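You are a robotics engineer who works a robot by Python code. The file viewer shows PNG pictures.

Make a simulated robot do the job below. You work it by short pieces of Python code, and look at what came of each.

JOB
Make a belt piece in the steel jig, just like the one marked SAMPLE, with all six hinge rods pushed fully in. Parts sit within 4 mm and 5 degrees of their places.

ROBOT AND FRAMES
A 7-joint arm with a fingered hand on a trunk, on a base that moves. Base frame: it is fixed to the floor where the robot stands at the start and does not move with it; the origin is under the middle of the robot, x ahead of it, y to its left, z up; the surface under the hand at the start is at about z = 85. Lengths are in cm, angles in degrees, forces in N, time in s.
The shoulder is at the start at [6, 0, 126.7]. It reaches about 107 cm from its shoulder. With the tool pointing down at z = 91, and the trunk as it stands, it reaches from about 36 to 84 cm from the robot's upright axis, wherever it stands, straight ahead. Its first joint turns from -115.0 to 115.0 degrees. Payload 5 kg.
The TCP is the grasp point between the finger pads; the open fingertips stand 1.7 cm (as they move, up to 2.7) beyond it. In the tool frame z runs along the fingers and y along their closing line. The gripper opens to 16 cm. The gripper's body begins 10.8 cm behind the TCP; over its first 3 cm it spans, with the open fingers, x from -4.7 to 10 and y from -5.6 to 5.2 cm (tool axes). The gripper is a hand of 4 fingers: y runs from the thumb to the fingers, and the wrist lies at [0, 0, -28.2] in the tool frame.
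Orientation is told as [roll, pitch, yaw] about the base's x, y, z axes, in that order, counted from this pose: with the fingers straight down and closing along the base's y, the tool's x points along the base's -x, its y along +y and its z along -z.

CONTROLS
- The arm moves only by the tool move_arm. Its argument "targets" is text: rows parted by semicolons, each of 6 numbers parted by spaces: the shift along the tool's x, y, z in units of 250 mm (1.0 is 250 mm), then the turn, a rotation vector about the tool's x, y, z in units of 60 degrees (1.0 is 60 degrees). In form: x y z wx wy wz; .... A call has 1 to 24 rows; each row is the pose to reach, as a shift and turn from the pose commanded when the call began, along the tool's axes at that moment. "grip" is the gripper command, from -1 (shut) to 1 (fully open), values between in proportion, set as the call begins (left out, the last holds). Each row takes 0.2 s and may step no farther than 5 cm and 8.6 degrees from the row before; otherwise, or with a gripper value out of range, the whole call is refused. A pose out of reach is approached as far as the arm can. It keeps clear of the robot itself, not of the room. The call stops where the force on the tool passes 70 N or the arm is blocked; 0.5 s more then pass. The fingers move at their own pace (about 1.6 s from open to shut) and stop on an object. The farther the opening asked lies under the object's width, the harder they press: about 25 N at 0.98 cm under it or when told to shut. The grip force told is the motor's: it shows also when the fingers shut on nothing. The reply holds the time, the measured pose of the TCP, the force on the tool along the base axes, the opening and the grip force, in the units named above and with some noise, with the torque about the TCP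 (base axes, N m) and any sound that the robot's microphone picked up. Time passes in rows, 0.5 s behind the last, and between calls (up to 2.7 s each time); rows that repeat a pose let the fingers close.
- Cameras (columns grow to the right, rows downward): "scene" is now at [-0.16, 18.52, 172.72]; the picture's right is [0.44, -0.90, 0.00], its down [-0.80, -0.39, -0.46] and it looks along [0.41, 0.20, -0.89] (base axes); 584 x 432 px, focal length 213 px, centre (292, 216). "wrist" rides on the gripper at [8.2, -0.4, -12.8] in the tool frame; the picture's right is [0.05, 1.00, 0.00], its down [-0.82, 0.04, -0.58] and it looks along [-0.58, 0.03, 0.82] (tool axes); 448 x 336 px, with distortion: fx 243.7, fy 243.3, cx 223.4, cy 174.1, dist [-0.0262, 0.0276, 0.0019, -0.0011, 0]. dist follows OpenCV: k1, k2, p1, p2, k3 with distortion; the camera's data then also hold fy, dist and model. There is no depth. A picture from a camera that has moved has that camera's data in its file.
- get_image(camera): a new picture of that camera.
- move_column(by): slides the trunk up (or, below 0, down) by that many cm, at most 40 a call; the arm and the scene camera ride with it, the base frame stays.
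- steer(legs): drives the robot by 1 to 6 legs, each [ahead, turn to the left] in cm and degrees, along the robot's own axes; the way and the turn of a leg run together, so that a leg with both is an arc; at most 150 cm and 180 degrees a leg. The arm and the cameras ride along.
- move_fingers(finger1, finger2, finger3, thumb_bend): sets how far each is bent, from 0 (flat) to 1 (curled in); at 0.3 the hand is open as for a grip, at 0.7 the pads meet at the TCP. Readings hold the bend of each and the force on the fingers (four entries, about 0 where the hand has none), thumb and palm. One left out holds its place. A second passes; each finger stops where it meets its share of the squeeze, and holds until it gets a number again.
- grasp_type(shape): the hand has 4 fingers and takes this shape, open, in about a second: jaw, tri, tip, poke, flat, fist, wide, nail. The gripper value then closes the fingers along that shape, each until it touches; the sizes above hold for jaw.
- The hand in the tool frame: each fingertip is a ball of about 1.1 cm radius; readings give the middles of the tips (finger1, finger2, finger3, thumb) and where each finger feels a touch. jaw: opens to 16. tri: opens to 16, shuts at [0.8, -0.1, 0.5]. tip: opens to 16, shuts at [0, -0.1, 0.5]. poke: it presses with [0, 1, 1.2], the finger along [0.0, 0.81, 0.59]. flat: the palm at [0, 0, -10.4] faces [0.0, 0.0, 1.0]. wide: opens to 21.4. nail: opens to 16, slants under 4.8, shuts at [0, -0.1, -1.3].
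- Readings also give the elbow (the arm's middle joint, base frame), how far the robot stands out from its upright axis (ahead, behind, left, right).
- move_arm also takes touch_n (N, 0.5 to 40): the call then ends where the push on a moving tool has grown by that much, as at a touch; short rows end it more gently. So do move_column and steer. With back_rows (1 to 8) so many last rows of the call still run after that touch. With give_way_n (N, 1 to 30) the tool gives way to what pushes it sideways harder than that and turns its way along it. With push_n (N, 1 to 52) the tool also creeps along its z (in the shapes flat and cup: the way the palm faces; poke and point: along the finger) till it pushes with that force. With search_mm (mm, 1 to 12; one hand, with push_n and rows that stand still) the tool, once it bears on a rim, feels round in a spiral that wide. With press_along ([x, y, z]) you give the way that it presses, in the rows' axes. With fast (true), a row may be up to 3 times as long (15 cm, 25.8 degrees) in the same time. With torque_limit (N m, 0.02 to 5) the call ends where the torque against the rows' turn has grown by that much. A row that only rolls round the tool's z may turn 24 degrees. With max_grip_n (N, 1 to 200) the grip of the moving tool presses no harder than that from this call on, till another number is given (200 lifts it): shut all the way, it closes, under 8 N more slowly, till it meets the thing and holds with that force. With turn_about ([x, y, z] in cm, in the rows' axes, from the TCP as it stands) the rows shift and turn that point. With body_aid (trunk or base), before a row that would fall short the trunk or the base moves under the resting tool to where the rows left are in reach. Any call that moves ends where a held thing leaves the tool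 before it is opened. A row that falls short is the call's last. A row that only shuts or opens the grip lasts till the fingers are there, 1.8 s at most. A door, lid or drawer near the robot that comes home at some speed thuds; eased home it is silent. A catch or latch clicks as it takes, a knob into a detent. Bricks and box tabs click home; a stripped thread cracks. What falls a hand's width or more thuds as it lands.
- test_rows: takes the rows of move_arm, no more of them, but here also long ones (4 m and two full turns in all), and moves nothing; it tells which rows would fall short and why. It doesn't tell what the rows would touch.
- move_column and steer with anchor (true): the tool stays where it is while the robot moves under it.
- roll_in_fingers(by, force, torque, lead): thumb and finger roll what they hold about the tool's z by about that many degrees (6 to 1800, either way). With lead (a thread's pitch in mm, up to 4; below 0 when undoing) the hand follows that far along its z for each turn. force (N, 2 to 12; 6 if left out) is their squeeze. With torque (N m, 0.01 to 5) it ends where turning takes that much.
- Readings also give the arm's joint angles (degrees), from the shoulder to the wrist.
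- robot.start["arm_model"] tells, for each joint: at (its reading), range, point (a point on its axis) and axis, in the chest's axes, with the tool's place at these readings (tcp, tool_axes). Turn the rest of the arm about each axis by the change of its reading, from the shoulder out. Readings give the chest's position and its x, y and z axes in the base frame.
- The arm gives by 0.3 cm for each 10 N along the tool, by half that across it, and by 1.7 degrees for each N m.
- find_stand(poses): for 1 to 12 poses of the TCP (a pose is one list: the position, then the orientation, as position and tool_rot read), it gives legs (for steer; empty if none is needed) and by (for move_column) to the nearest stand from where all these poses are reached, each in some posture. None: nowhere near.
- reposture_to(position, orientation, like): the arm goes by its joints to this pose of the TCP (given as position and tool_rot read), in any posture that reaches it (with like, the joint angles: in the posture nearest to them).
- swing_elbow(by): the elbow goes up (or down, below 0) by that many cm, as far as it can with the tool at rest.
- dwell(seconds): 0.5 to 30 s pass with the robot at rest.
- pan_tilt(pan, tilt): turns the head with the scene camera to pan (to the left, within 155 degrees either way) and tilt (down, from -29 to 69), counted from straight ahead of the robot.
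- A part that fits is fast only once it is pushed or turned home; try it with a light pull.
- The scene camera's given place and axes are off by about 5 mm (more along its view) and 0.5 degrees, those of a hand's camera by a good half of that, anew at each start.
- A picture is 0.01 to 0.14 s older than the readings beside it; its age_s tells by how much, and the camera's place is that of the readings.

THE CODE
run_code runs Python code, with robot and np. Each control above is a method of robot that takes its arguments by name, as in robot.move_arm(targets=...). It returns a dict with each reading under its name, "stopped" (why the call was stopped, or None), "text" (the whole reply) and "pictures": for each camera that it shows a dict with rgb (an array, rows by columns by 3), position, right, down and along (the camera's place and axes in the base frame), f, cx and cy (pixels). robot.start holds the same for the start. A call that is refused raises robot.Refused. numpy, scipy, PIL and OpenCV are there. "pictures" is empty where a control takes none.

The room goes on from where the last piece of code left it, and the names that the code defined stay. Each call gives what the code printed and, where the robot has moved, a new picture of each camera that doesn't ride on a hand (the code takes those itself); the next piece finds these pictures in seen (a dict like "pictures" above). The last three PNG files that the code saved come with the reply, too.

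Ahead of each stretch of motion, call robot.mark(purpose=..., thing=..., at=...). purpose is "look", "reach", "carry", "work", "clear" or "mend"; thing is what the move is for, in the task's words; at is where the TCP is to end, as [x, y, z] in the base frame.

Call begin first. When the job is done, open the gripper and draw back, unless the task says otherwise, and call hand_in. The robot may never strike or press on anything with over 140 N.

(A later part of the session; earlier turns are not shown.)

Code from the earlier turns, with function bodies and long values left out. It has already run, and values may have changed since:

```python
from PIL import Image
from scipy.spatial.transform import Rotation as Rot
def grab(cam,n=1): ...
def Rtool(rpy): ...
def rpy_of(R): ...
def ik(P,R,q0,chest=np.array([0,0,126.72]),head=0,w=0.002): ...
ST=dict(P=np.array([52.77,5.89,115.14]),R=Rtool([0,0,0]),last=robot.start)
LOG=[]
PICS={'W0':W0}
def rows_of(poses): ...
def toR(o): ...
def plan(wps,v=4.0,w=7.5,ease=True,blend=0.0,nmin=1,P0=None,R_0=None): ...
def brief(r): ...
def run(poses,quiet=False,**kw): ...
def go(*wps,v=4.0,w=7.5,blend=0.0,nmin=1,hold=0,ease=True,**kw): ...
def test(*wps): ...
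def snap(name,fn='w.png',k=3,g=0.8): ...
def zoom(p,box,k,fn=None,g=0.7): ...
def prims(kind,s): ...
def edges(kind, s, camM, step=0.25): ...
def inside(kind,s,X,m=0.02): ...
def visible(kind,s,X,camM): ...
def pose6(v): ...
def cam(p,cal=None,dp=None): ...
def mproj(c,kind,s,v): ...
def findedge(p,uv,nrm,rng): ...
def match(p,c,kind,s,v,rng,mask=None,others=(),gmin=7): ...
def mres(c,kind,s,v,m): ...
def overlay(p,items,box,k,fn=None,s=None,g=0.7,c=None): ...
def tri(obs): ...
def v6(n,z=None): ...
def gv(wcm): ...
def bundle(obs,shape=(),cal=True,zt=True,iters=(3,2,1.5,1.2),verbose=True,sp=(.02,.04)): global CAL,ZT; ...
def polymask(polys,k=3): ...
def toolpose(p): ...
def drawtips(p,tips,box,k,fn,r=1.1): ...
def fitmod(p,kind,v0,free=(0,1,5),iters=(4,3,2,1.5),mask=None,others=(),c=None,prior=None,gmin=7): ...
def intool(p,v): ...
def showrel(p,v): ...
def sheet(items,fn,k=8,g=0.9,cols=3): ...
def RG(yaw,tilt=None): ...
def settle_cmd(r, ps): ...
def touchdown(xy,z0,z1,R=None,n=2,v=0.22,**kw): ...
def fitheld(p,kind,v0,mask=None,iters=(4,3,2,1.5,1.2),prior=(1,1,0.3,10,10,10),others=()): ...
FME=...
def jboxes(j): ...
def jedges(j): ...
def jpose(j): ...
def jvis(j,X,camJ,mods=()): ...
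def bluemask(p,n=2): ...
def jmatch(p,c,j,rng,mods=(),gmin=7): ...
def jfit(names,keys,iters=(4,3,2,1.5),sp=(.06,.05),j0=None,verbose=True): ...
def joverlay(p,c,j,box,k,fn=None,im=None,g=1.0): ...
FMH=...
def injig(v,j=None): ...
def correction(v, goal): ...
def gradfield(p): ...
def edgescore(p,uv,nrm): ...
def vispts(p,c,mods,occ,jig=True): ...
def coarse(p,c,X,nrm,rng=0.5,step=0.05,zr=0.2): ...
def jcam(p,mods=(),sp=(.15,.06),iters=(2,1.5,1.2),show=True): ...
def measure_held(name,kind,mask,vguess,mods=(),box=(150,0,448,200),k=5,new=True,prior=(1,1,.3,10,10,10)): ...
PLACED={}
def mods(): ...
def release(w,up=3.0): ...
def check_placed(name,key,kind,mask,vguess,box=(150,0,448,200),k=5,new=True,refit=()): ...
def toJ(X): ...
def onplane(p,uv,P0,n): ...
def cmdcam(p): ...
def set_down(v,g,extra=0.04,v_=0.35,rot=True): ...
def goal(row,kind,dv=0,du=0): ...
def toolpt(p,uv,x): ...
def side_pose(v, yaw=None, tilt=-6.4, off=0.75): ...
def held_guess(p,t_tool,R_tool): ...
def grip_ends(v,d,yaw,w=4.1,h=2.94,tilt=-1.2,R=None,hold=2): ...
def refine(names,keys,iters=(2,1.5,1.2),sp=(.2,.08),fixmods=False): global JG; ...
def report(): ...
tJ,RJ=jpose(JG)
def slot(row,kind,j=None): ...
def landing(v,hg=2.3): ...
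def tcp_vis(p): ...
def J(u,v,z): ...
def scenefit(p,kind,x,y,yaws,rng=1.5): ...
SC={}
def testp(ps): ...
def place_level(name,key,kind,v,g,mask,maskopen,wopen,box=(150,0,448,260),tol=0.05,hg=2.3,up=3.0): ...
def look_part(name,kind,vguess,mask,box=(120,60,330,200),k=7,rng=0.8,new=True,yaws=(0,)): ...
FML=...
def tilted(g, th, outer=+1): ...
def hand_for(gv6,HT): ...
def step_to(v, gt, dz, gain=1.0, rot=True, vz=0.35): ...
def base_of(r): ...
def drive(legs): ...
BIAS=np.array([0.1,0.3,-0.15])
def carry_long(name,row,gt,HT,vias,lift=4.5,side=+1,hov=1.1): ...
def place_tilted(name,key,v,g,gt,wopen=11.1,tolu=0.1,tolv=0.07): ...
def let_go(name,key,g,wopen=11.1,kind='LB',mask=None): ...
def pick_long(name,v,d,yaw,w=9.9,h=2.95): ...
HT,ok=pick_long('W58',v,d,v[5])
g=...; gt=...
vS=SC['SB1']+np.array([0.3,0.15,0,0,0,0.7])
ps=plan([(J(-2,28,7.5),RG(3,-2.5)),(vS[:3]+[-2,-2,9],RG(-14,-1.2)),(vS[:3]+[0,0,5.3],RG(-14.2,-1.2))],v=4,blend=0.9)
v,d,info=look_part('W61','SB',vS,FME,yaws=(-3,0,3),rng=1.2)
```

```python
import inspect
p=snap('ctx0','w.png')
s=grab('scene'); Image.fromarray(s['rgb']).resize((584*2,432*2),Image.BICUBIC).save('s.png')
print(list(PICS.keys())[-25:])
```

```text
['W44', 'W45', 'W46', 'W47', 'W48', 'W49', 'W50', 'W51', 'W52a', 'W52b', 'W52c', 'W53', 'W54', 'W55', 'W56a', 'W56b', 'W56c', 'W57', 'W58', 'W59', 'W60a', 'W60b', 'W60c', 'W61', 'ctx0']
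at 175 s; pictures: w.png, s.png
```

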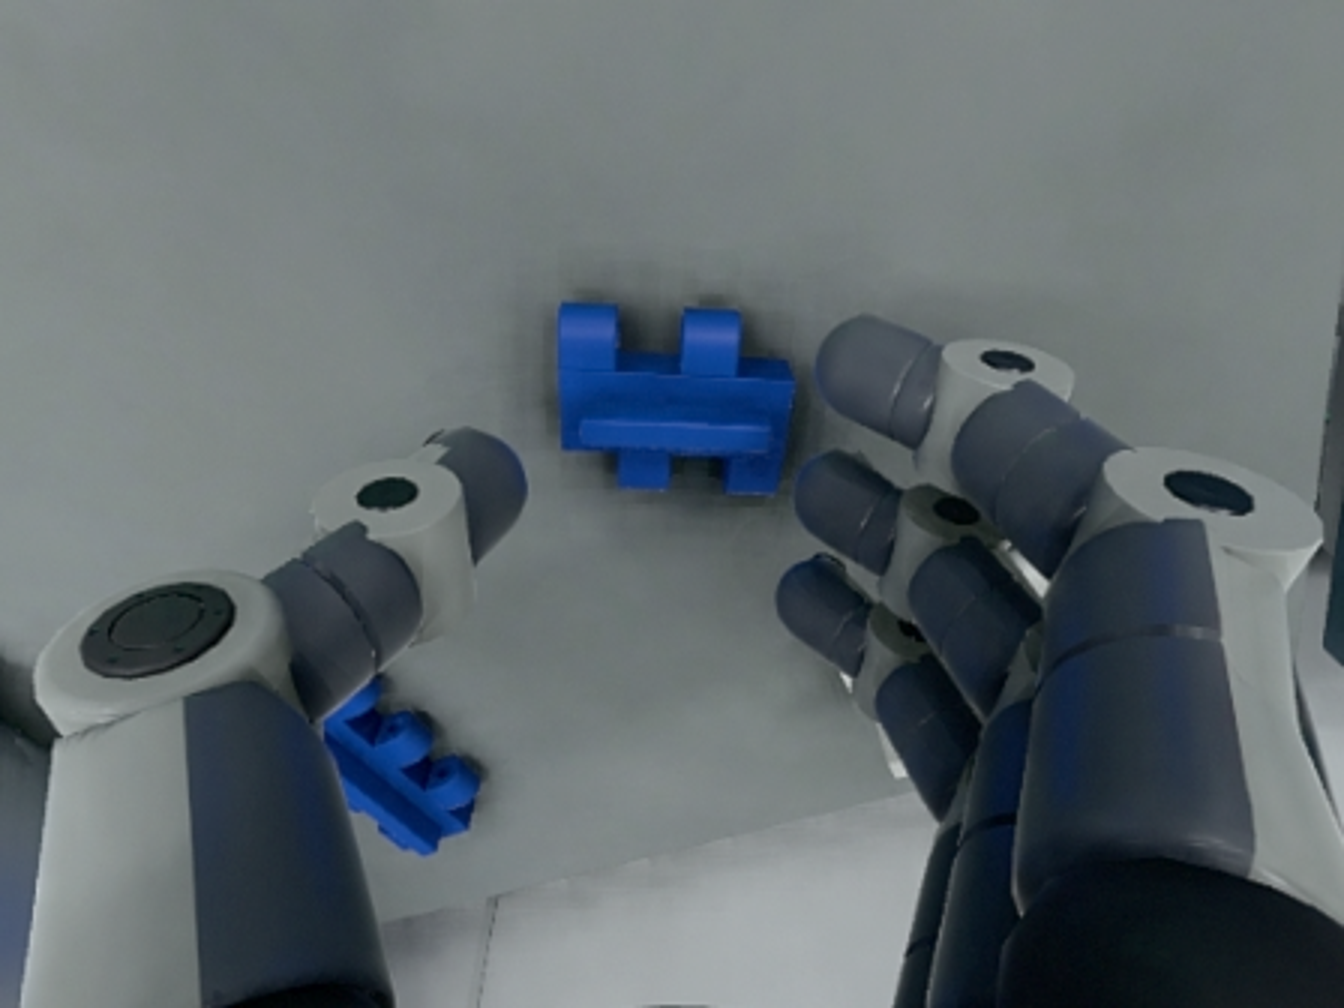

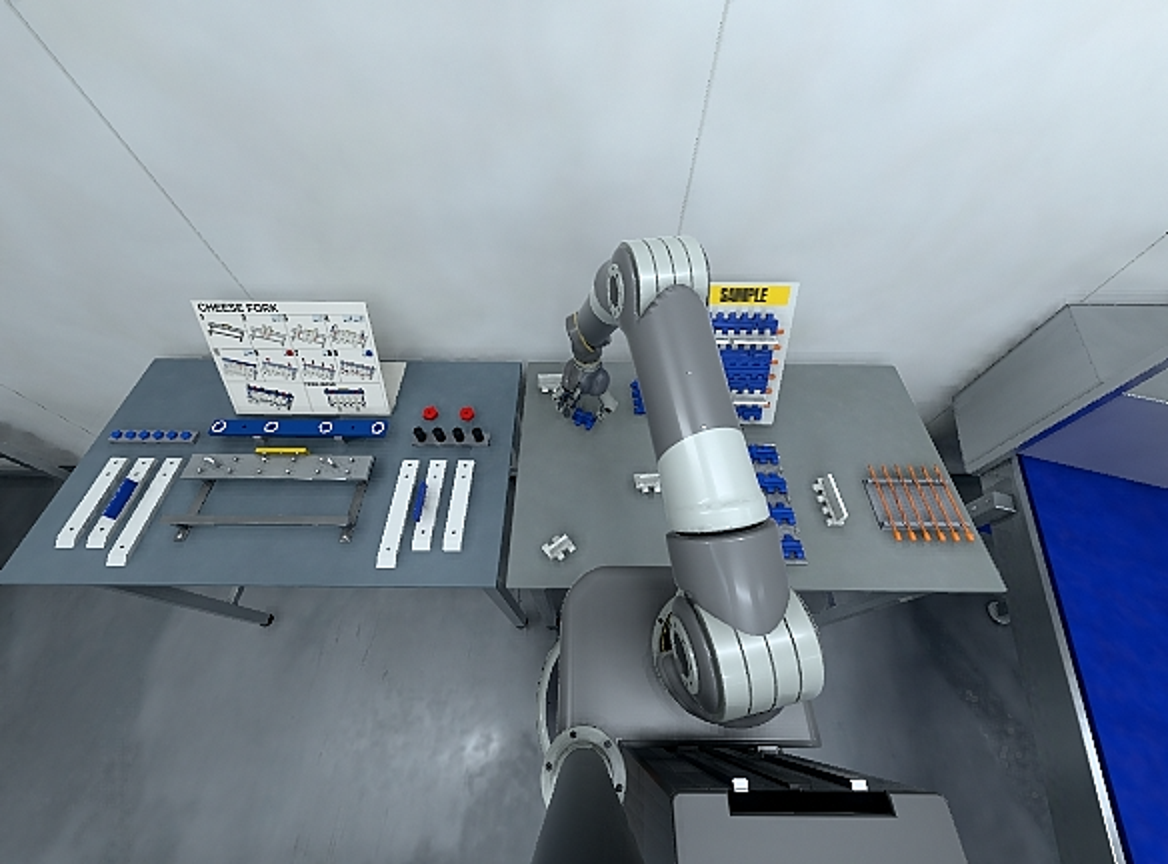

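```python
last=None
for ps,r in LOG:
    if r['grip_force']>0.5 and r['gripper_width']<5.2 and r['gripper_width']>3.5:
        print(r['time_s'],r['gripper_width'],r['grip_force'],r['bend'],r['finger forces'],r['fingertips'])
```

```text
33.7 4.14 1.8 [0.61, 0.58, 0.6, 0.6] [0.1, 2.3, 0.1, 0.0, 2.2, 0.0] [[2.95, 2.91, 0.54], [-0.06, 3.3, 0.66], [-2.92, 2.97, 0.64], [-0.02, -3.24, 0.38]]
38.3 4.1 0.9 [0.6, 0.58, 0.59, 0.6] [0.0, 1.2, 0.0, 0.0, 1.2, 0.0] [[3.0, 3.0, 0.6], [-0.02, 3.46, 0.68], [-3.05, 3.21, 0.65], [0.01, -3.37, 0.5]]
47.9 4.15 3.3 [0.61, 0.58, 0.61, 0.6] [0.0, 3.4, 0.1, 0.1, 3.6, 0.0] [[3.0, 2.86, 0.49], [0.01, 3.59, 0.67], [-3.0, 2.85, 0.61], [0.0, -3.17, 0.37]]
70.6 4.07 2.3 [0.61, 0.58, 0.61, 0.6] [0.0, 3.3, 0.0, 0.0, 3.2, 0.0] [[2.99, 2.84, 0.61], [-0.01, 3.48, 0.71], [-2.99, 2.86, 0.6], [0.01, -3.25, 0.39]]
75.9 4.06 0.6 [0.6, 0.59, 0.6, 0.6] [0.0, 2.1, 0.0, 0.1, 3.0, 0.0] [[2.97, 3.02, 0.58], [-0.04, 3.27, 0.69], [-3.0, 3.06, 0.56], [0.0, -3.35, 0.46]]
88.7 4.01 2.0 [0.62, 0.58, 0.62, 0.6] [0.0, 3.3, 0.1, 0.0, 3.2, 0.1] [[3.0, 2.69, 0.62], [0.06, 3.45, 0.65], [-2.95, 2.71, 0.59], [0.05, -3.31, 0.38]]
91.8 4.19 2.2 [0.61, 0.59, 0.61, 0.59] [0.0, 2.4, 0.0, 0.1, 2.4, 0.0] [[2.98, 2.92, 0.57], [-0.04, 3.32, 0.65], [-2.99, 2.83, 0.64], [0.02, -3.37, 0.44]]
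92.9 4.15 0.9 [0.6, 0.59, 0.61, 0.59] [0.0, 1.4, 0.1, 0.1, 1.3, 0.0] [[2.99, 3.0, 0.6], [0.02, 3.28, 0.72], [-2.97, 2.89, 0.55], [-0.03, -3.52, 0.36]]
93.8 4.05 2.2 [0.61, 0.59, 0.61, 0.6] [0.0, 2.7, 0.0, 0.1, 2.8, 0.1] [[3.0, 2.91, 0.55], [0.02, 3.28, 0.72], [-2.97, 2.89, 0.65], [-0.04, -3.48, 0.42]]
94.6 4.16 1.5 [0.61, 0.59, 0.61, 0.59] [0.1, 1.8, 0.1, 0.0, 1.9, 0.0] [[3.0, 2.91, 0.55], [-0.01, 3.31, 0.63], [-3.02, 2.86, 0.59], [0.03, -3.5, 0.47]]
95.3 4.16 1.2 [0.61, 0.59, 0.61, 0.59] [0.0, 2.1, 0.0, 0.0, 1.8, 0.0] [[3.0, 2.91, 0.55], [-0.01, 3.31, 0.63], [-3.02, 2.86, 0.59], [0.03, -3.5, 0.47]]
at 175 s; pictures: none, as the robot has not moved
```

```python
tg=ST['P']+d+[0,0,2.94]; R=RG(v[5],-1.2)
robot.mark(purpose='reach',thing='short blue module',at=tg.round(1).tolist())
r=go((tg+[0,0,1.3],R),(tg,R),v=0.9)
p=snap('W62',None); p['mask']=FME
v1,info=fitmod(p,'SB',v,free=(0,1,2,5),prior=(2,2,0.3,20)); print(v1.round(2),info); showrel(p,v1)
overlay(p,[('SB',v1)],(120,60,330,230),6,'a.png')
```

```text
t=175.9 pos [51.16, 76.75, 87.94] rot [1.0, 0.2, -14.4] F [-0.1, -0.7, 1.0] w 5.77 gf 0.1 ff [0.0, 0.1, 0.0, 0.0, 0.0, 0.0] q [-12.1, 65.6, 3.3, 81.6, -13.7, 37.6, -56.8] chest [-10.11, 48.19, 134.62] 
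  > joints allow a turn about the tool's z of: [290.0, -140.0]
[ 51.    76.85  85.08   0.     0.   -14.28] {'n': 139, 'med': 0.2, 'inl': 0.87, 'sd': [0.016, 0.006, 0.027, 0.139]}
in tool: pos [ 0.09  -0.038  2.847] axis y_mod [0.0027 0.9998 0.0177] z_mod [ 0.0032  0.0177 -0.9998]
at 176 s; pictures: scene, a.png
```

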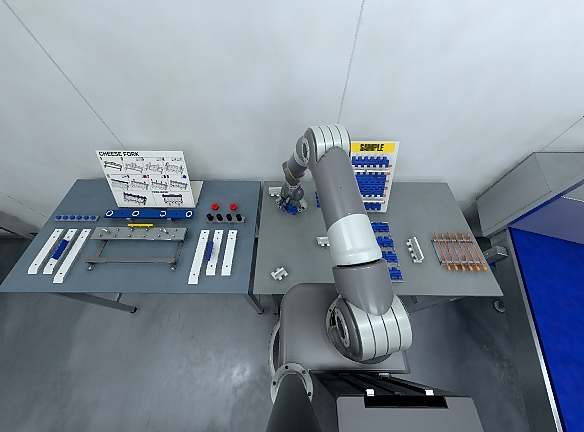

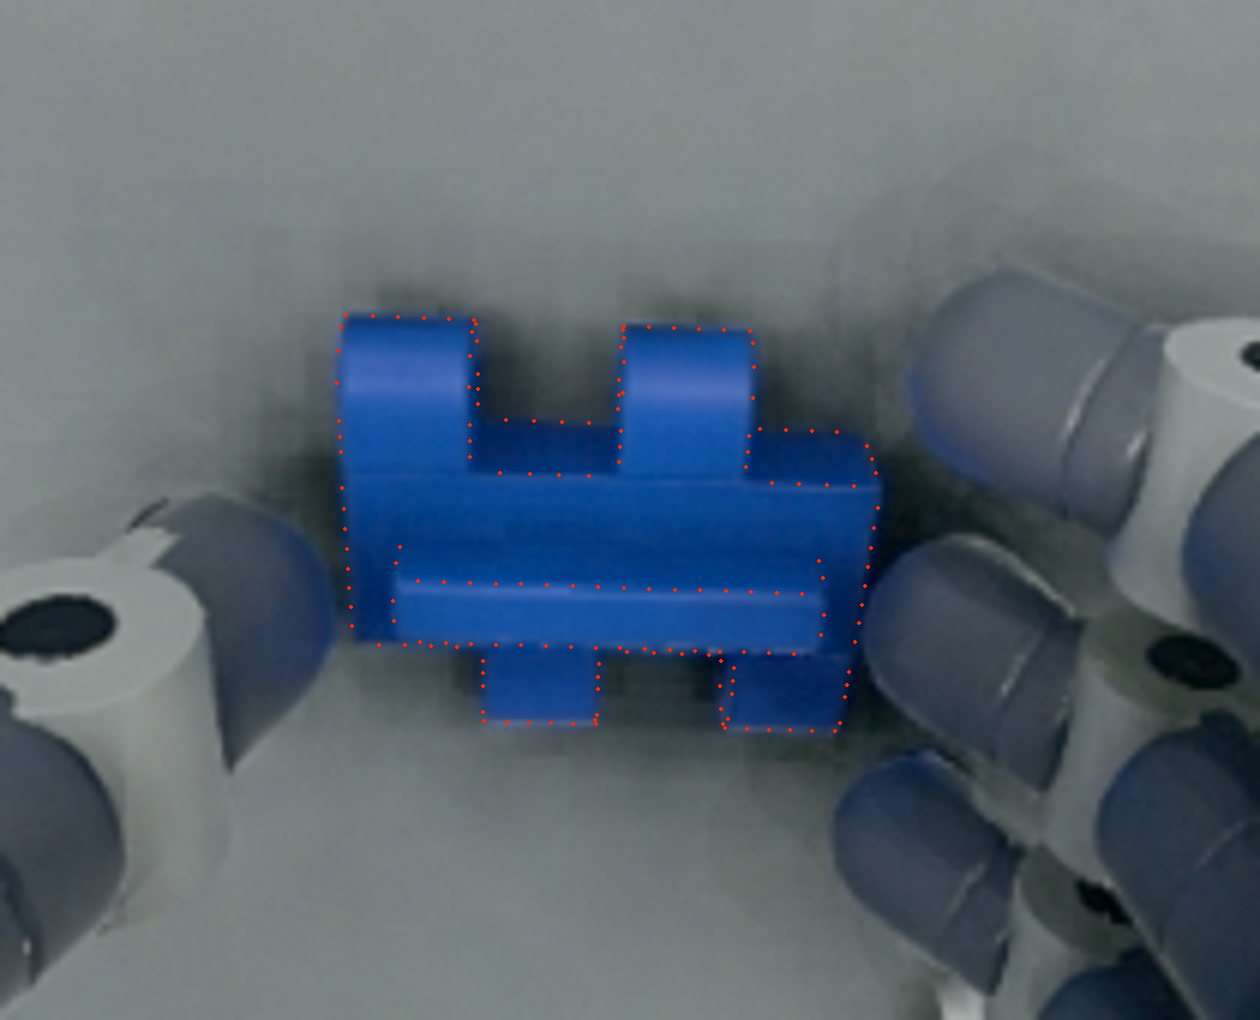

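```python
r=run([(ST['P']+[-0.03,0,0.12],ST['R'])],quiet=True)
r=robot.move_fingers(finger2=0.615,thumb_bend=0.615); ST['last']=r; brief(r); print(r['bend'],r['fingertips'])
p=snap('W63',None); p['mask']=FMH|FME
v1,info=fitmod(p,'SB',v1,free=range(6),prior=(1,1,.3,10,10,10)); print(v1.round(2),info); showrel(p,v1)
overlay(p,[('SB',v1)],(120,60,330,230),6,'a.png')
```

```text
t=177.7 pos [51.08, 76.67, 88.2] rot [1.0, 0.2, -14.4] F [-0.3, -1.2, 1.3] w 6.06 gf 5.9 ff [0.0, 6.1, 0.0, 0.0, 6.3, 0.1] q [-12.0, 65.3, 3.3, 81.9, -13.7, 37.6, -56.8] chest [-10.11, 48.19, 134.62] 
  > mean force: [0.03, -0.17, 0.46]
  > touch: [-, [-0.04, 2.79, 0.67], -, [0.06, -2.03, 0.6]]
[0.56, 0.57, 0.56, 0.62] [[3.0, 3.93, 0.56], [0.05, 3.61, 0.81], [-3.0, 3.87, 0.54], [0.02, -3.07, 0.51]]
[ 50.99  77.16  85.2    4.76   1.16 -10.85] {'n': 76, 'med': 0.23, 'inl': 0.86, 'sd': [0.04, 0.024, 0.06, 1.328, 0.419, 0.772]}
in tool: pos [0.153 0.122 3.031] axis y_mod [ 0.0604  0.996  -0.0652] z_mod [-0.0263 -0.0637 -0.9976]
at 178 s; pictures: scene, a.png
```

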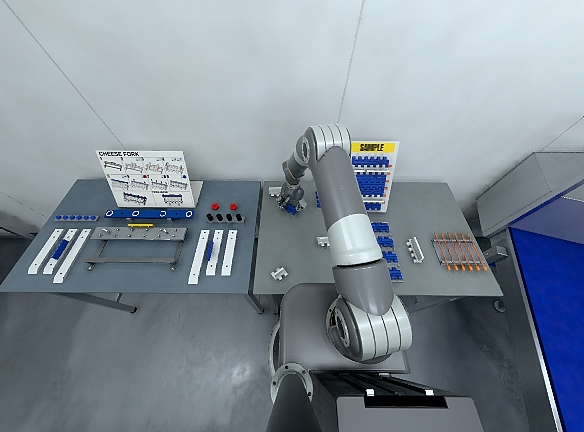

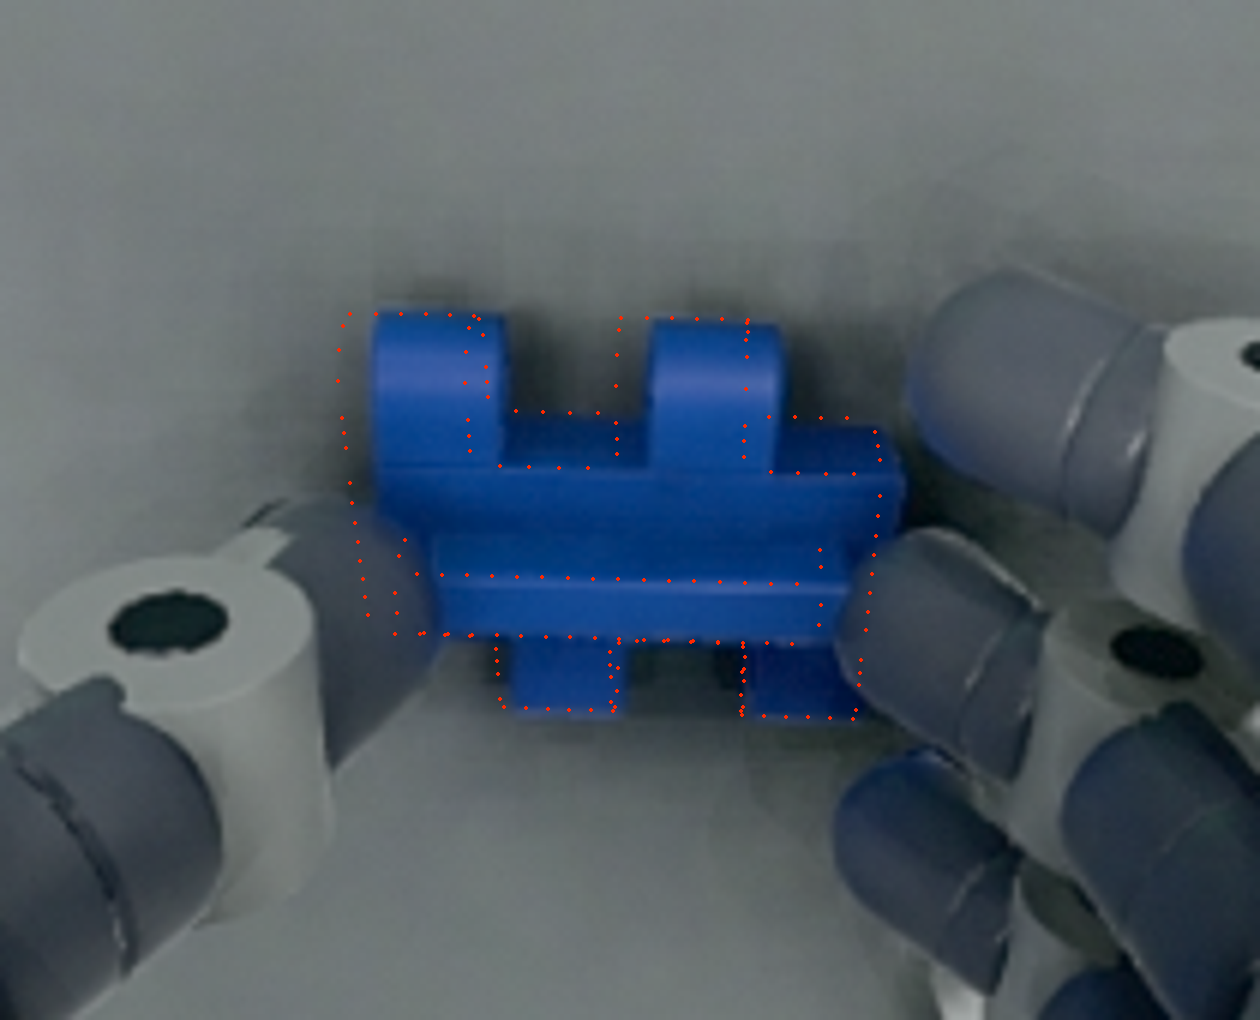

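```python
p=PICS['W63']; p['mask']=FMH&~np.zeros_like(FMH)
m=polymask([[(0,420),(420,420),(470,370),(560,415),(590,470),(585,520),(480,640),(330,1008),(0,1008)]])
v0=np.array([51.0,76.85,85.08,0,0,-14.3]); v0[:3]+=ST['R'][:,1]*0.3
v1,info=fitmod(p,'SB',v0,free=range(6),prior=(1,1,.3,10,10,10)); print(v1.round(2),info); showrel(p,v1)
im=overlay(p,[('SB',v1)],(120,60,330,230),6,None)
mk=Image.fromarray((FMH[60:230,120:330]*60).astype(np.uint8)).resize(im.size); a=np.array(im).astype(int); a[...,1]+=np.array(mk); Image.fromarray(a.clip(0,255).astype(np.uint8)).save('a.png')
```

```text
[ 51.08  77.29  85.12  -0.44   1.05 -14.14] {'n': 116, 'med': 0.18, 'inl': 0.9, 'sd': [0.024, 0.015, 0.037, 0.543, 0.383, 0.228]}
in tool: pos [0.101 0.273 3.111] axis y_mod [0.0051 0.9997 0.0255] z_mod [-0.0192  0.0255 -0.9995]
at 178 s; pictures: a.png
```

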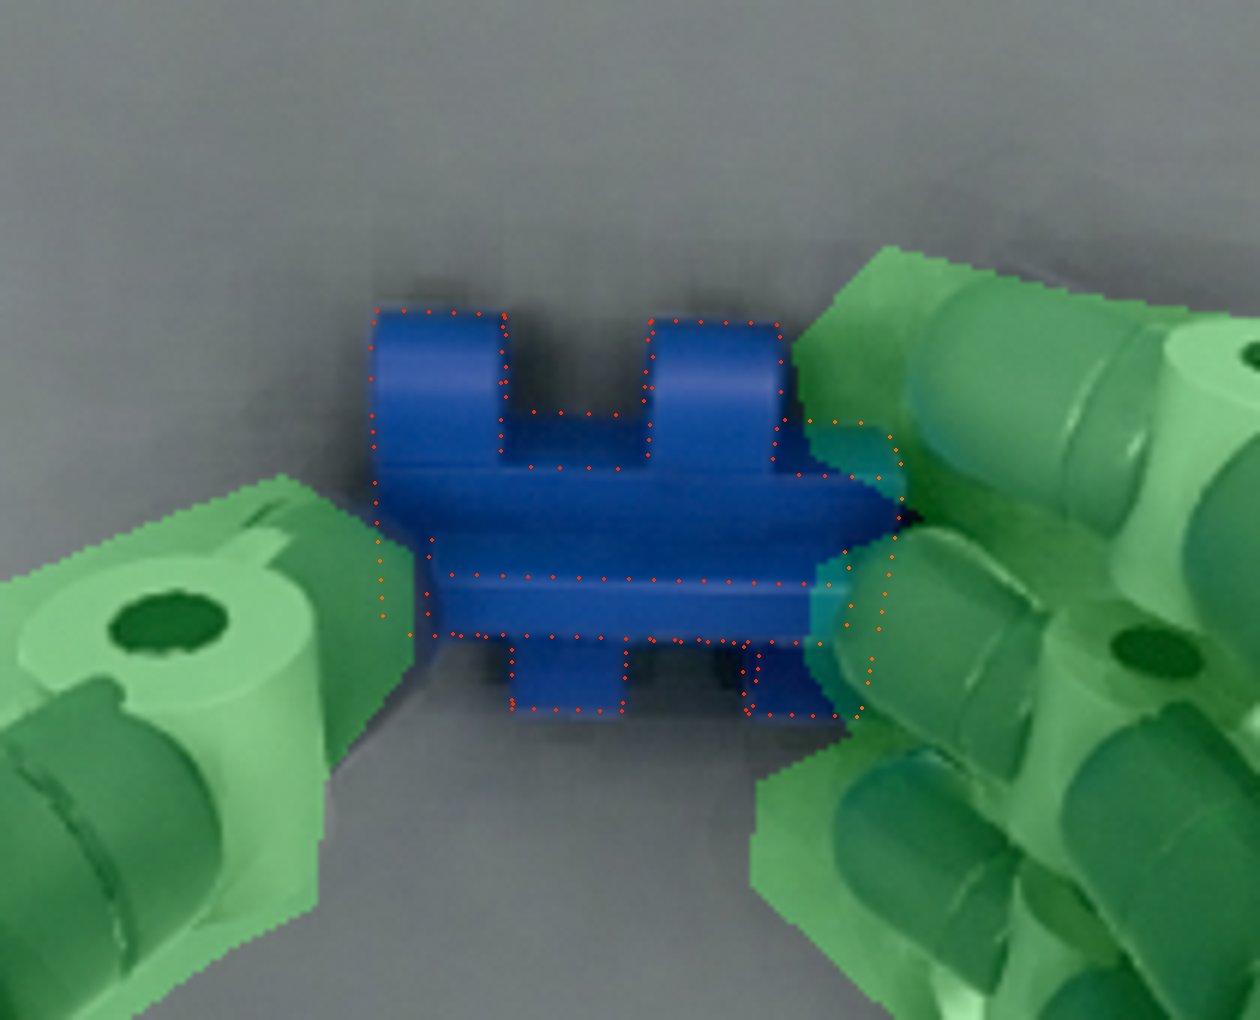

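```python
FM2=polymask([[(0,555),(110,520),(430,440),(520,420),(575,440),(590,490),(575,520),(530,560),(500,680),(330,1008),(0,1008)],[(805,370),(830,310),(900,300),(1344,330),(1344,1008),(880,1008),(880,740),(770,640),(770,560),(800,545),(772,510),(775,465),(815,435)]])
HT=intool(p,v1)
g=goal(4,'SB',dv=0.0,du=0.105); gt=g.copy(); gt[5]-=2.4
Ph,Rh=hand_for(gt,HT); Ph=Ph+BIAS; P0=ST['P'].copy(); print(Ph,rpy_of(Rh))
wps=[(P0+[0,0,3.5],None),(P0+[-3,-5,8.5],None),(Ph+[1.0,3.5,6.0],Rh),(Ph+[0,0,3.6],Rh),(Ph+[0,0,2.1],Rh)]
ps=plan(wps,v=2.8,w=7,blend=0.8); print(len(ps)); testp(ps[:24])
robot.mark(purpose='carry',thing='short blue module to row 4 of the jig',at=Ph.round(1).tolist())
r=run(ps)
v=measure_held('W64','SB',FM2,gt+[0,0,2.1,0,0,0],list(PLACED.values()),box=(0,0,448,336),k=3); PICS['W64']['keys']=list(PLACED)
print('error',(injig(v)-injig(gt)).round(2)); showrel(PICS['W64'],v)
```

```text
[33.12348638 40.15475585 93.00567259] [ 1.46416875 -1.10079504  8.98958432]
19
every row is in reach
t=182.0 pos [32.97, 39.94, 95.2] rot [1.1, -0.9, 8.8] F [-0.1, 0.3, 0.1] w 5.9 gf 6.1 ff [0.0, 6.0, 0.0, 0.1, 6.1, 0.1] q [34.4, 40.5, 8.1, 130.6, -26.5, 11.3, -95.0] chest [-10.12, 48.19, 134.62] 
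  > touch: [-, [-0.02, 2.96, 0.92], -, [-0.09, -1.79, 0.44]]
  > joints allow a turn about the tool's z of: [360.0, -110.0]
  cam shift (base) [ 0.03 -0.16 -0.1 ] coarse [ 0.05 -0.2  -0.1 ] 0.64 sd [0.015 0.015 0.009] n [57, 0, 42, 129, 0, 0, 256, 167, 82]
[32.79 40.27 92.2  -4.44 -1.54  8.79] {'n': 117, 'med': 0.2, 'inl': 0.86, 'sd': [0.021, 0.012, 0.035, 0.473, 0.327, 0.159]} 
  jig: [-11.41  15.83   2.15  -4.44  -1.54  -2.9 ]
error [-0.12  0.1   2.15 -4.44 -1.54 -0.5 ]
in tool: pos [0.05  0.067 3.159] axis y_mod [-0.0021  0.9952  0.098 ] z_mod [ 0.0105  0.0981 -0.9951]
at 182 s; pictures: scene, a.png
```

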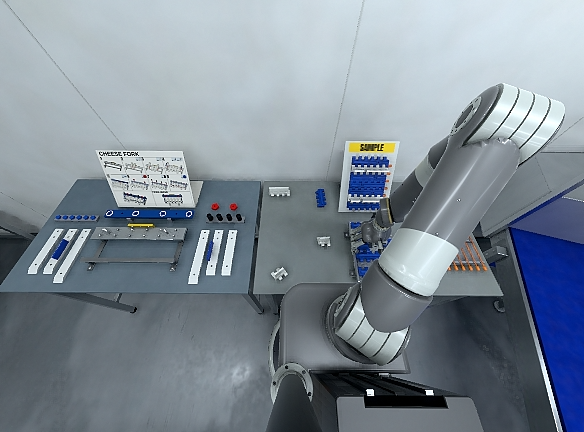

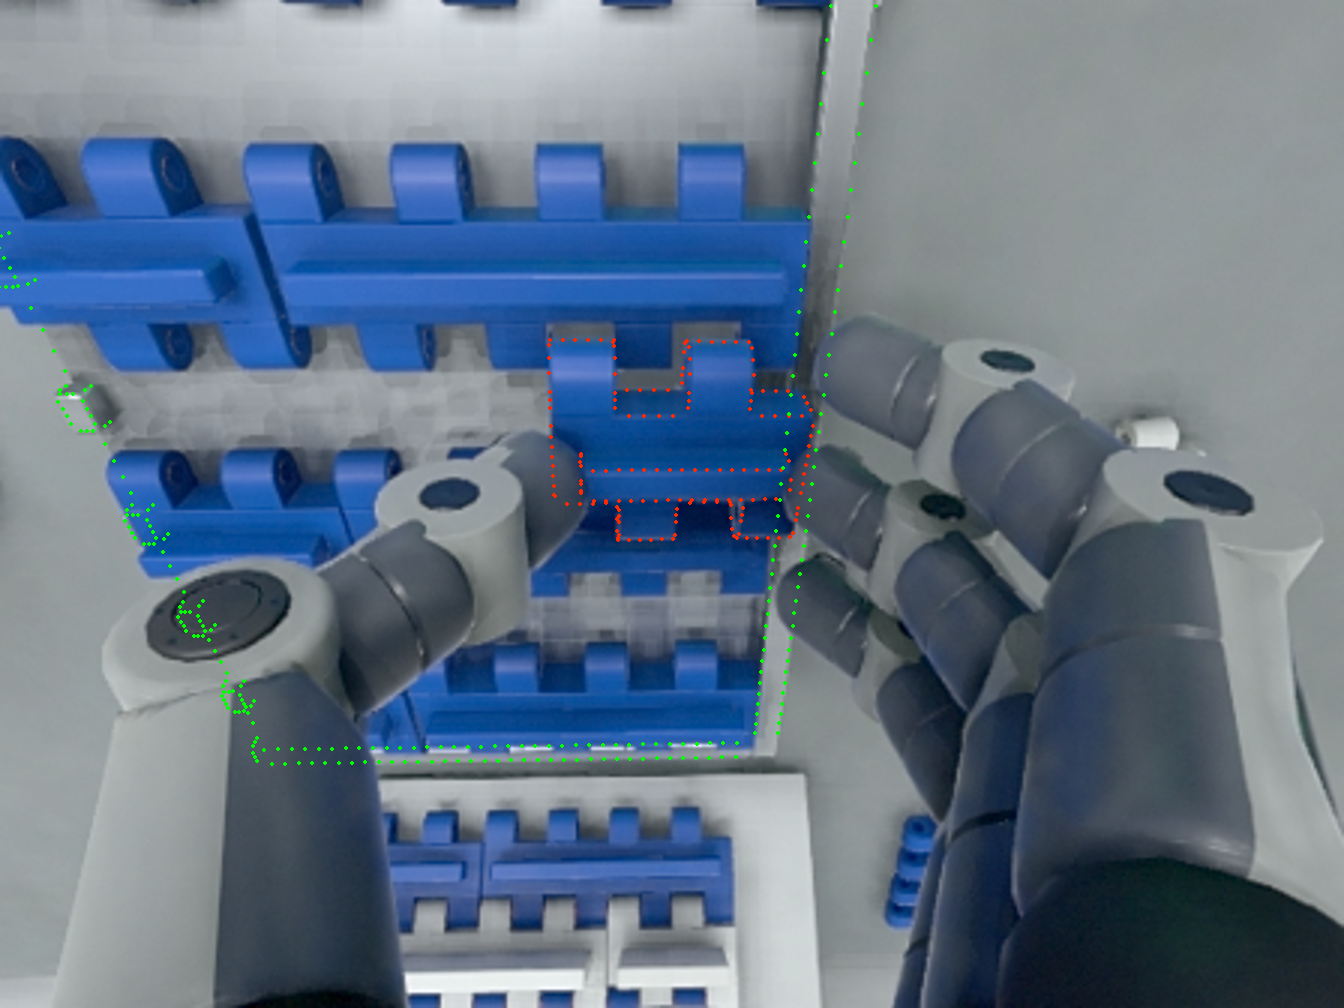

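```python
gh=gt.copy(); gh[2]+=1.6
P1,R1=correction(v,gh); print(P1-ST['P'],rpy_of(R1))
r=go((P1,R1),v=0.4,w=3,nmin=2)
v=measure_held('W65','SB',FM2,gh,list(PLACED.values()),box=(130,60,330,220),k=6); PICS['W65']['keys']=list(PLACED)
print('error',(injig(v)-injig(gt)).round(2)); showrel(PICS['W65'],v)
```

```text
[ 0.24930816 -0.28197275 -0.57924125] [5.90922697 0.41986962 9.51956282]
t=183.4 pos [33.26, 39.82, 94.81] rot [5.7, 0.7, 9.3] F [0.2, 1.2, 0.6] w 5.9 gf 6.0 ff [0.0, 5.9, 0.0, 0.0, 6.0, 0.0] q [43.6, 43.4, 15.2, 127.0, -27.2, 17.7, -102.1] chest [-10.1, 48.18, 134.62] 
  > touch: [-, [0.0, 2.88, 0.95], -, [-0.01, -1.87, 0.49]]
  > joints allow a turn about the tool's z of: [360.0, -100.0]
  cam shift (base) [-0.11 -0.09 -0.02] coarse [-0.1 -0.1 -0. ] 0.63 sd [0.015 0.014 0.008] n [50, 0, 32, 112, 0, 0, 255, 157, 83]
[ 3.298e+01  4.030e+01  9.171e+01 -2.000e-02 -2.400e-01  9.310e+00] {'n': 115, 'med': 0.2, 'inl': 0.87, 'sd': [0.02, 0.014, 0.035, 0.466, 0.313, 0.165]} 
  jig: [-11.23  15.82   1.66  -0.02  -0.24  -2.37]
error [ 0.07  0.09  1.66 -0.02 -0.24  0.03]
in tool: pos [0.171 0.16  3.061] axis y_mod [-0.0021  0.995   0.1001] z_mod [ 0.0158  0.1001 -0.9949]
at 183 s; pictures: scene, a.png
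```

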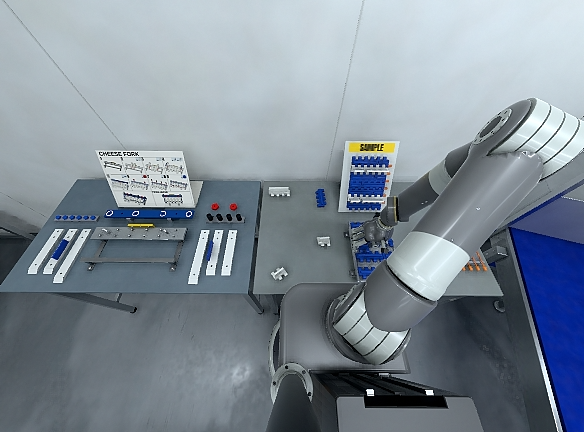

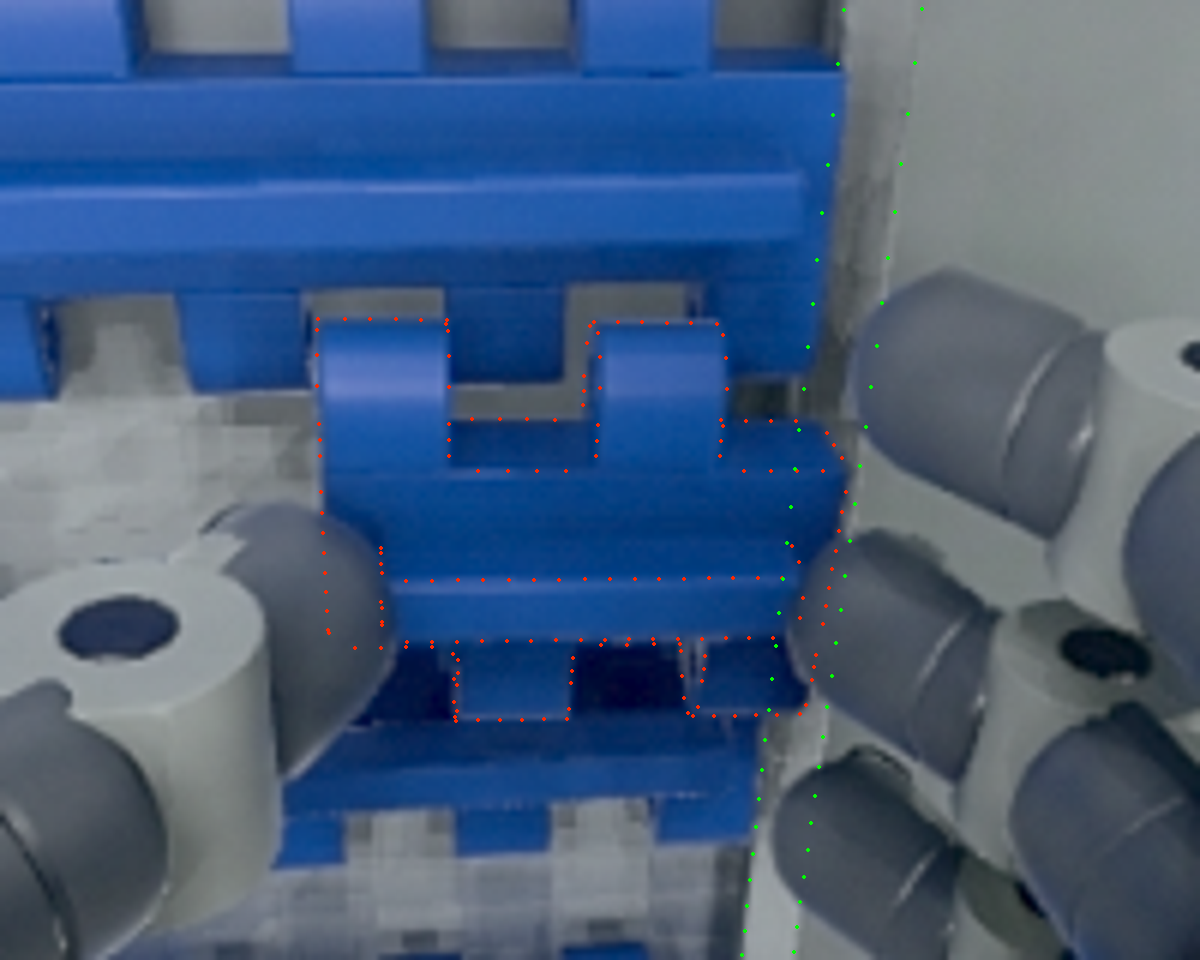

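```python
def refit(names,keys):
    for k in keys:
        out=[]
        for a in names:
            p=PICS[a]; oth=[kv for kk,kv in PLACED.items() if kk!=k]+([(p['occ'][0][0],p['held'])] if 'held' in p else [])
            w,info=fitmod(p,PLACED[k][0],PLACED[k][1],free=(0,1,5),c=p['c'],iters=(2,1.5,1.2),others=oth,prior=(.3,.3,3))
            e=injig(w)-injig(slot(k[0],PLACED[k][0])); out.append((e[[0,1,5]].round(2).tolist(),info['n']))
        print(k,out)
refit(['W64','W65'],[(3,'L'),(5,'L'),(3,'S'),(5,'S'),(7,'L')])
e=injig(v)-injig(gt)
P1=ST['P']-RJ@np.array([e[0],e[1],0])*0.8
r=run([(P1-[0,0,0.05],ST['R']),(P1-[0,0,0.2],ST['R']),(P1-[0,0,0.45],ST['R']),(P1-[0,0,0.7],ST['R'])])
v=measure_held('W66','SB',FM2,gt+[0,0,0.95,0,0,0],list(PLACED.values()),box=(130,60,330,220),k=6); PICS['W66']['keys']=list(PLACED)
print('error',(injig(v)-injig(gt)).round(2)); showrel(PICS['W66'],v); refit(['W66'],[(3,'L'),(5,'L')])
```

```text
(3, 'L') [([0.14, 0.09, -0.19], 256), ([0.14, 0.09, -0.13], 259)]
(5, 'L') [([0.05, -0.09, 0.32], 85), ([0.06, -0.07, 0.13], 88)]
(3, 'S') [([0.05, -0.08, 0.69], 129), ([0.05, -0.09, 0.66], 112)]
(5, 'S') [([0.02, -0.08, 0.38], 42), ([0.04, -0.09, -0.06], 32)]
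(7, 'L') [([0.11, 0.09, 0.1], 167), ([0.1, 0.09, 0.2], 158)]
t=184.5 pos [33.4, 39.66, 93.94] rot [5.7, 0.8, 9.4] F [0.5, 0.1, -0.4] w 5.9 gf 5.9 ff [0.0, 5.9, 0.1, 0.1, 6.0, 0.0] q [43.4, 44.4, 14.8, 126.5, -27.3, 17.1, -101.9] chest [-10.1, 48.18, 134.62] 
  > touch: [-, [-0.01, 2.91, 0.86], -, [0.04, -1.8, 0.56]]
  > joints allow a turn about the tool's z of: [360.0, -100.0]
  cam shift (base) [-0.1  -0.06 -0.13] coarse [-0.1 -0.1 -0.1] 0.61 sd [0.014 0.013 0.008] n [41, 0, 24, 106, 0, 0, 251, 169, 84]
[33.03 40.16 90.99 -0.1  -0.2   9.64] {'n': 115, 'med': 0.19, 'inl': 0.9, 'sd': [0.021, 0.015, 0.036, 0.493, 0.321, 0.196]} 
  jig: [-11.2   15.67   0.94  -0.1   -0.2   -2.04]
error [ 0.09 -0.06  0.94 -0.1  -0.2   0.36]
in tool: pos [0.122 0.186 3.243] axis y_mod [0.0033 0.9948 0.1014] z_mod [ 0.0148  0.1014 -0.9947]
(3, 'L') [([0.13, 0.08, -0.17], 256)]
(5, 'L') [([0.08, -0.09, -0.42], 87)]
at 185 s; pictures: scene, a.png
```

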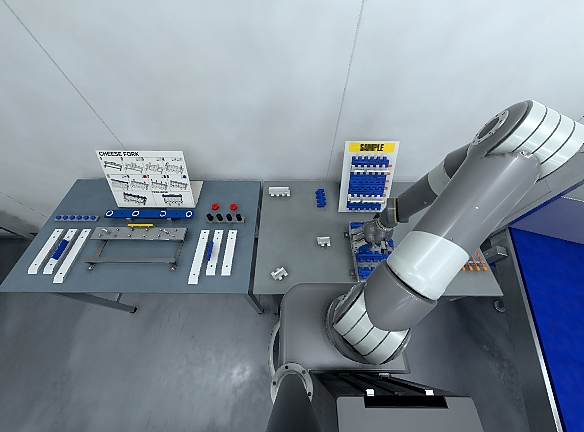

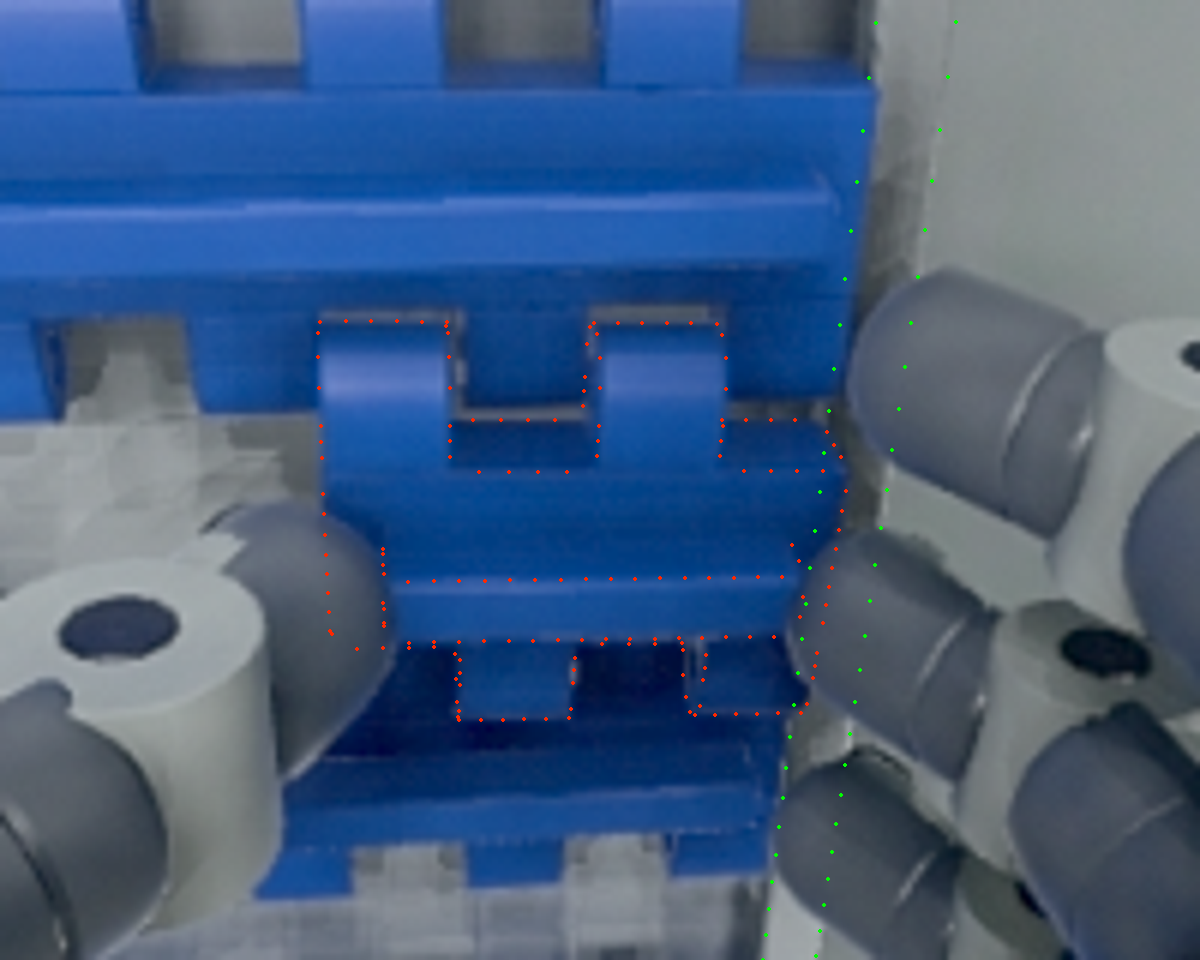

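```python
P0=ST['P'].copy(); R0=ST['R'].copy()
def rz(a,R): return Rot.from_euler('z',a,degrees=True).as_matrix()@R
ps=[(P0+RJ@np.array([-0.04,0.02,-0.15]),rz(0.9,R0)),(P0+RJ@np.array([-0.07,0.03,-0.4]),rz(1.8,R0)),(P0+RJ@np.array([-0.07,0.06,-0.7]),rz(2.0,R0)),(P0+RJ@np.array([-0.07,0.12,-0.88]),rz(2.0,R0))]
r=run(ps)
v=measure_held('W67','SB',FM2,g+[0,0,0.05,0,0,0],list(PLACED.values()),box=(130,60,330,220),k=6); PICS['W67']['keys']=list(PLACED)
print('error',(injig(v)-injig(slot(4,'SB'))).round(2)); showrel(PICS['W67'],v); refit(['W67'],[(3,'L'),(5,'L')])
```

```text
t=185.7 pos [33.24, 39.8, 93.13] rot [5.7, 0.7, 11.7] F [0.7, -0.7, -0.1] w 5.9 gf 6.1 ff [0.0, 5.9, 0.0, 0.1, 6.2, 0.0] q [42.9, 45.7, 14.3, 126.1, -28.5, 16.3, -102.6] chest [-10.11, 48.17, 134.62] 
  > touch: [-, [0.06, 2.87, 0.86], -, [-0.06, -1.75, 0.58]]
  > joints allow a turn about the tool's z of: [360.0, -100.0]
  cam shift (base) [ 0.03 -0.16 -0.1 ] coarse [ 0.  -0.2 -0.1] 0.58 sd [0.015 0.013 0.008] n [32, 0, 24, 87, 0, 0, 242, 167, 86]
[32.89 40.21 90.17 -0.12  0.59 11.49] {'n': 92, 'med': 0.24, 'inl': 0.91, 'sd': [0.039, 0.022, 0.06, 0.543, 0.469, 0.231]} 
  jig: [-11.33  15.76   0.12  -0.12   0.59  -0.19]
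error [ 0.07  0.03  0.12 -0.12  0.59 -0.19]
in tool: pos [0.095 0.03  3.166] axis y_mod [-0.0039  0.9946  0.1042] z_mod [ 0.0013  0.1042 -0.9946]
(3, 'L') [([0.12, 0.08, -0.18], 238)]
(5, 'L') [([0.1, -0.08, -0.56], 92)]
at 186 s; pictures: scene, a.png
```

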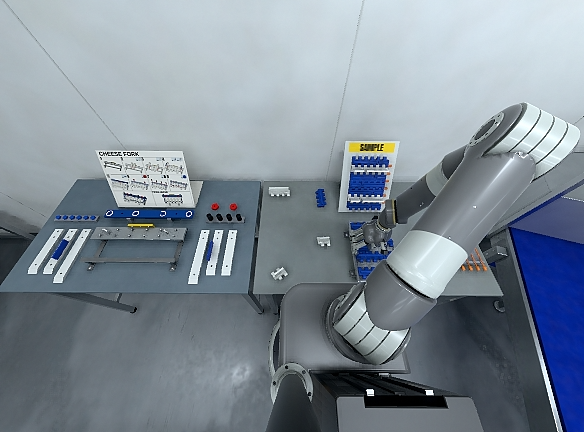

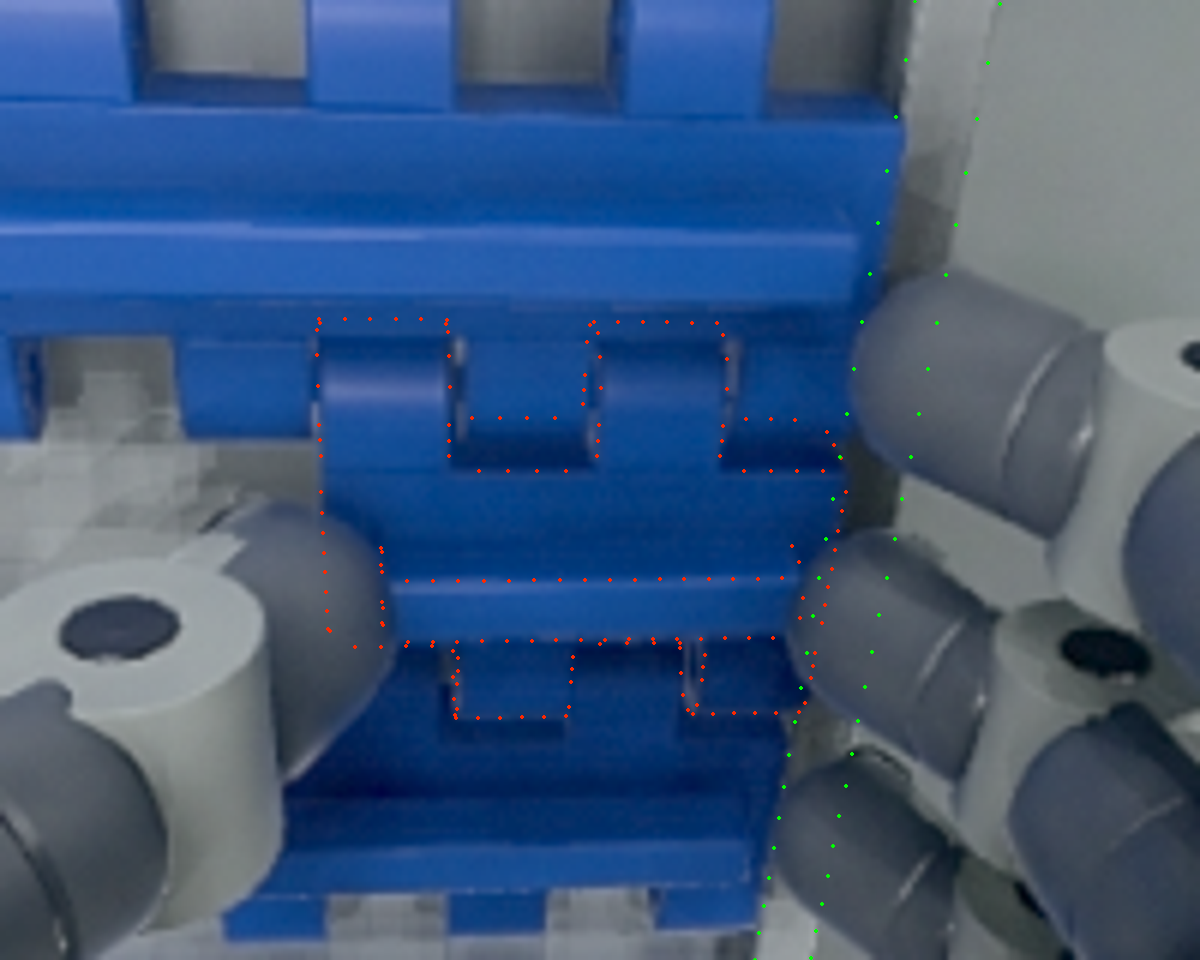

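```python
robot.mark(purpose='clear',thing='short blue module in row 4',at=(ST['P']+[0,0,3]).round(1).tolist())
r=robot.move_fingers(finger2=0.55); ST['last']=r; brief(r); print(r['bend'],r['fingertips'])
v=measure_held('W68','SB',FM2,g,list(PLACED.values()),box=(130,60,330,220),k=6)
print('error',(injig(v)-injig(slot(4,'SB'))).round(2)); refit(['W68'],[(3,'L'),(5,'L')])
```

```text
t=186.7 pos [33.23, 39.79, 93.14] rot [5.7, 0.7, 11.7] F [0.0, 0.1, 0.1] w 6.21 gf 0.1 ff [0.0, 0.0, 0.0, 0.0, 0.0, 0.0] q [42.9, 45.7, 14.3, 126.1, -28.5, 16.3, -102.6] chest [-10.1, 48.17, 134.62] 
  > mean force: [-0.01, 0.21, -0.07]
[0.56, 0.55, 0.56, 0.61] [[3.0, 3.93, 0.56], [-0.01, 3.96, 0.75], [-3.0, 3.87, 0.54], [-0.03, -3.17, 0.4]]
  cam shift (base) [ 0.03 -0.16 -0.1 ] coarse [ 0.  -0.2 -0.1] 0.6 sd [0.014 0.012 0.008] n [32, 0, 25, 95, 0, 0, 241, 167, 91]
[32.88 40.2  90.04 -0.65  1.17 11.27] {'n': 88, 'med': 0.24, 'inl': 0.78, 'sd': [0.034, 0.019, 0.051, 0.526, 0.508, 0.237]} 
  jig: [-1.134e+01  1.575e+01 -1.000e-02 -6.500e-01  1.170e+00 -4.100e-01]
error [ 0.06  0.02 -0.01 -0.65  1.17 -0.41]
(3, 'L') [([0.12, 0.08, -0.2], 238)]
(5, 'L') [([0.1, -0.07, -0.55], 94)]
at 187 s; pictures: scene, a.png
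```

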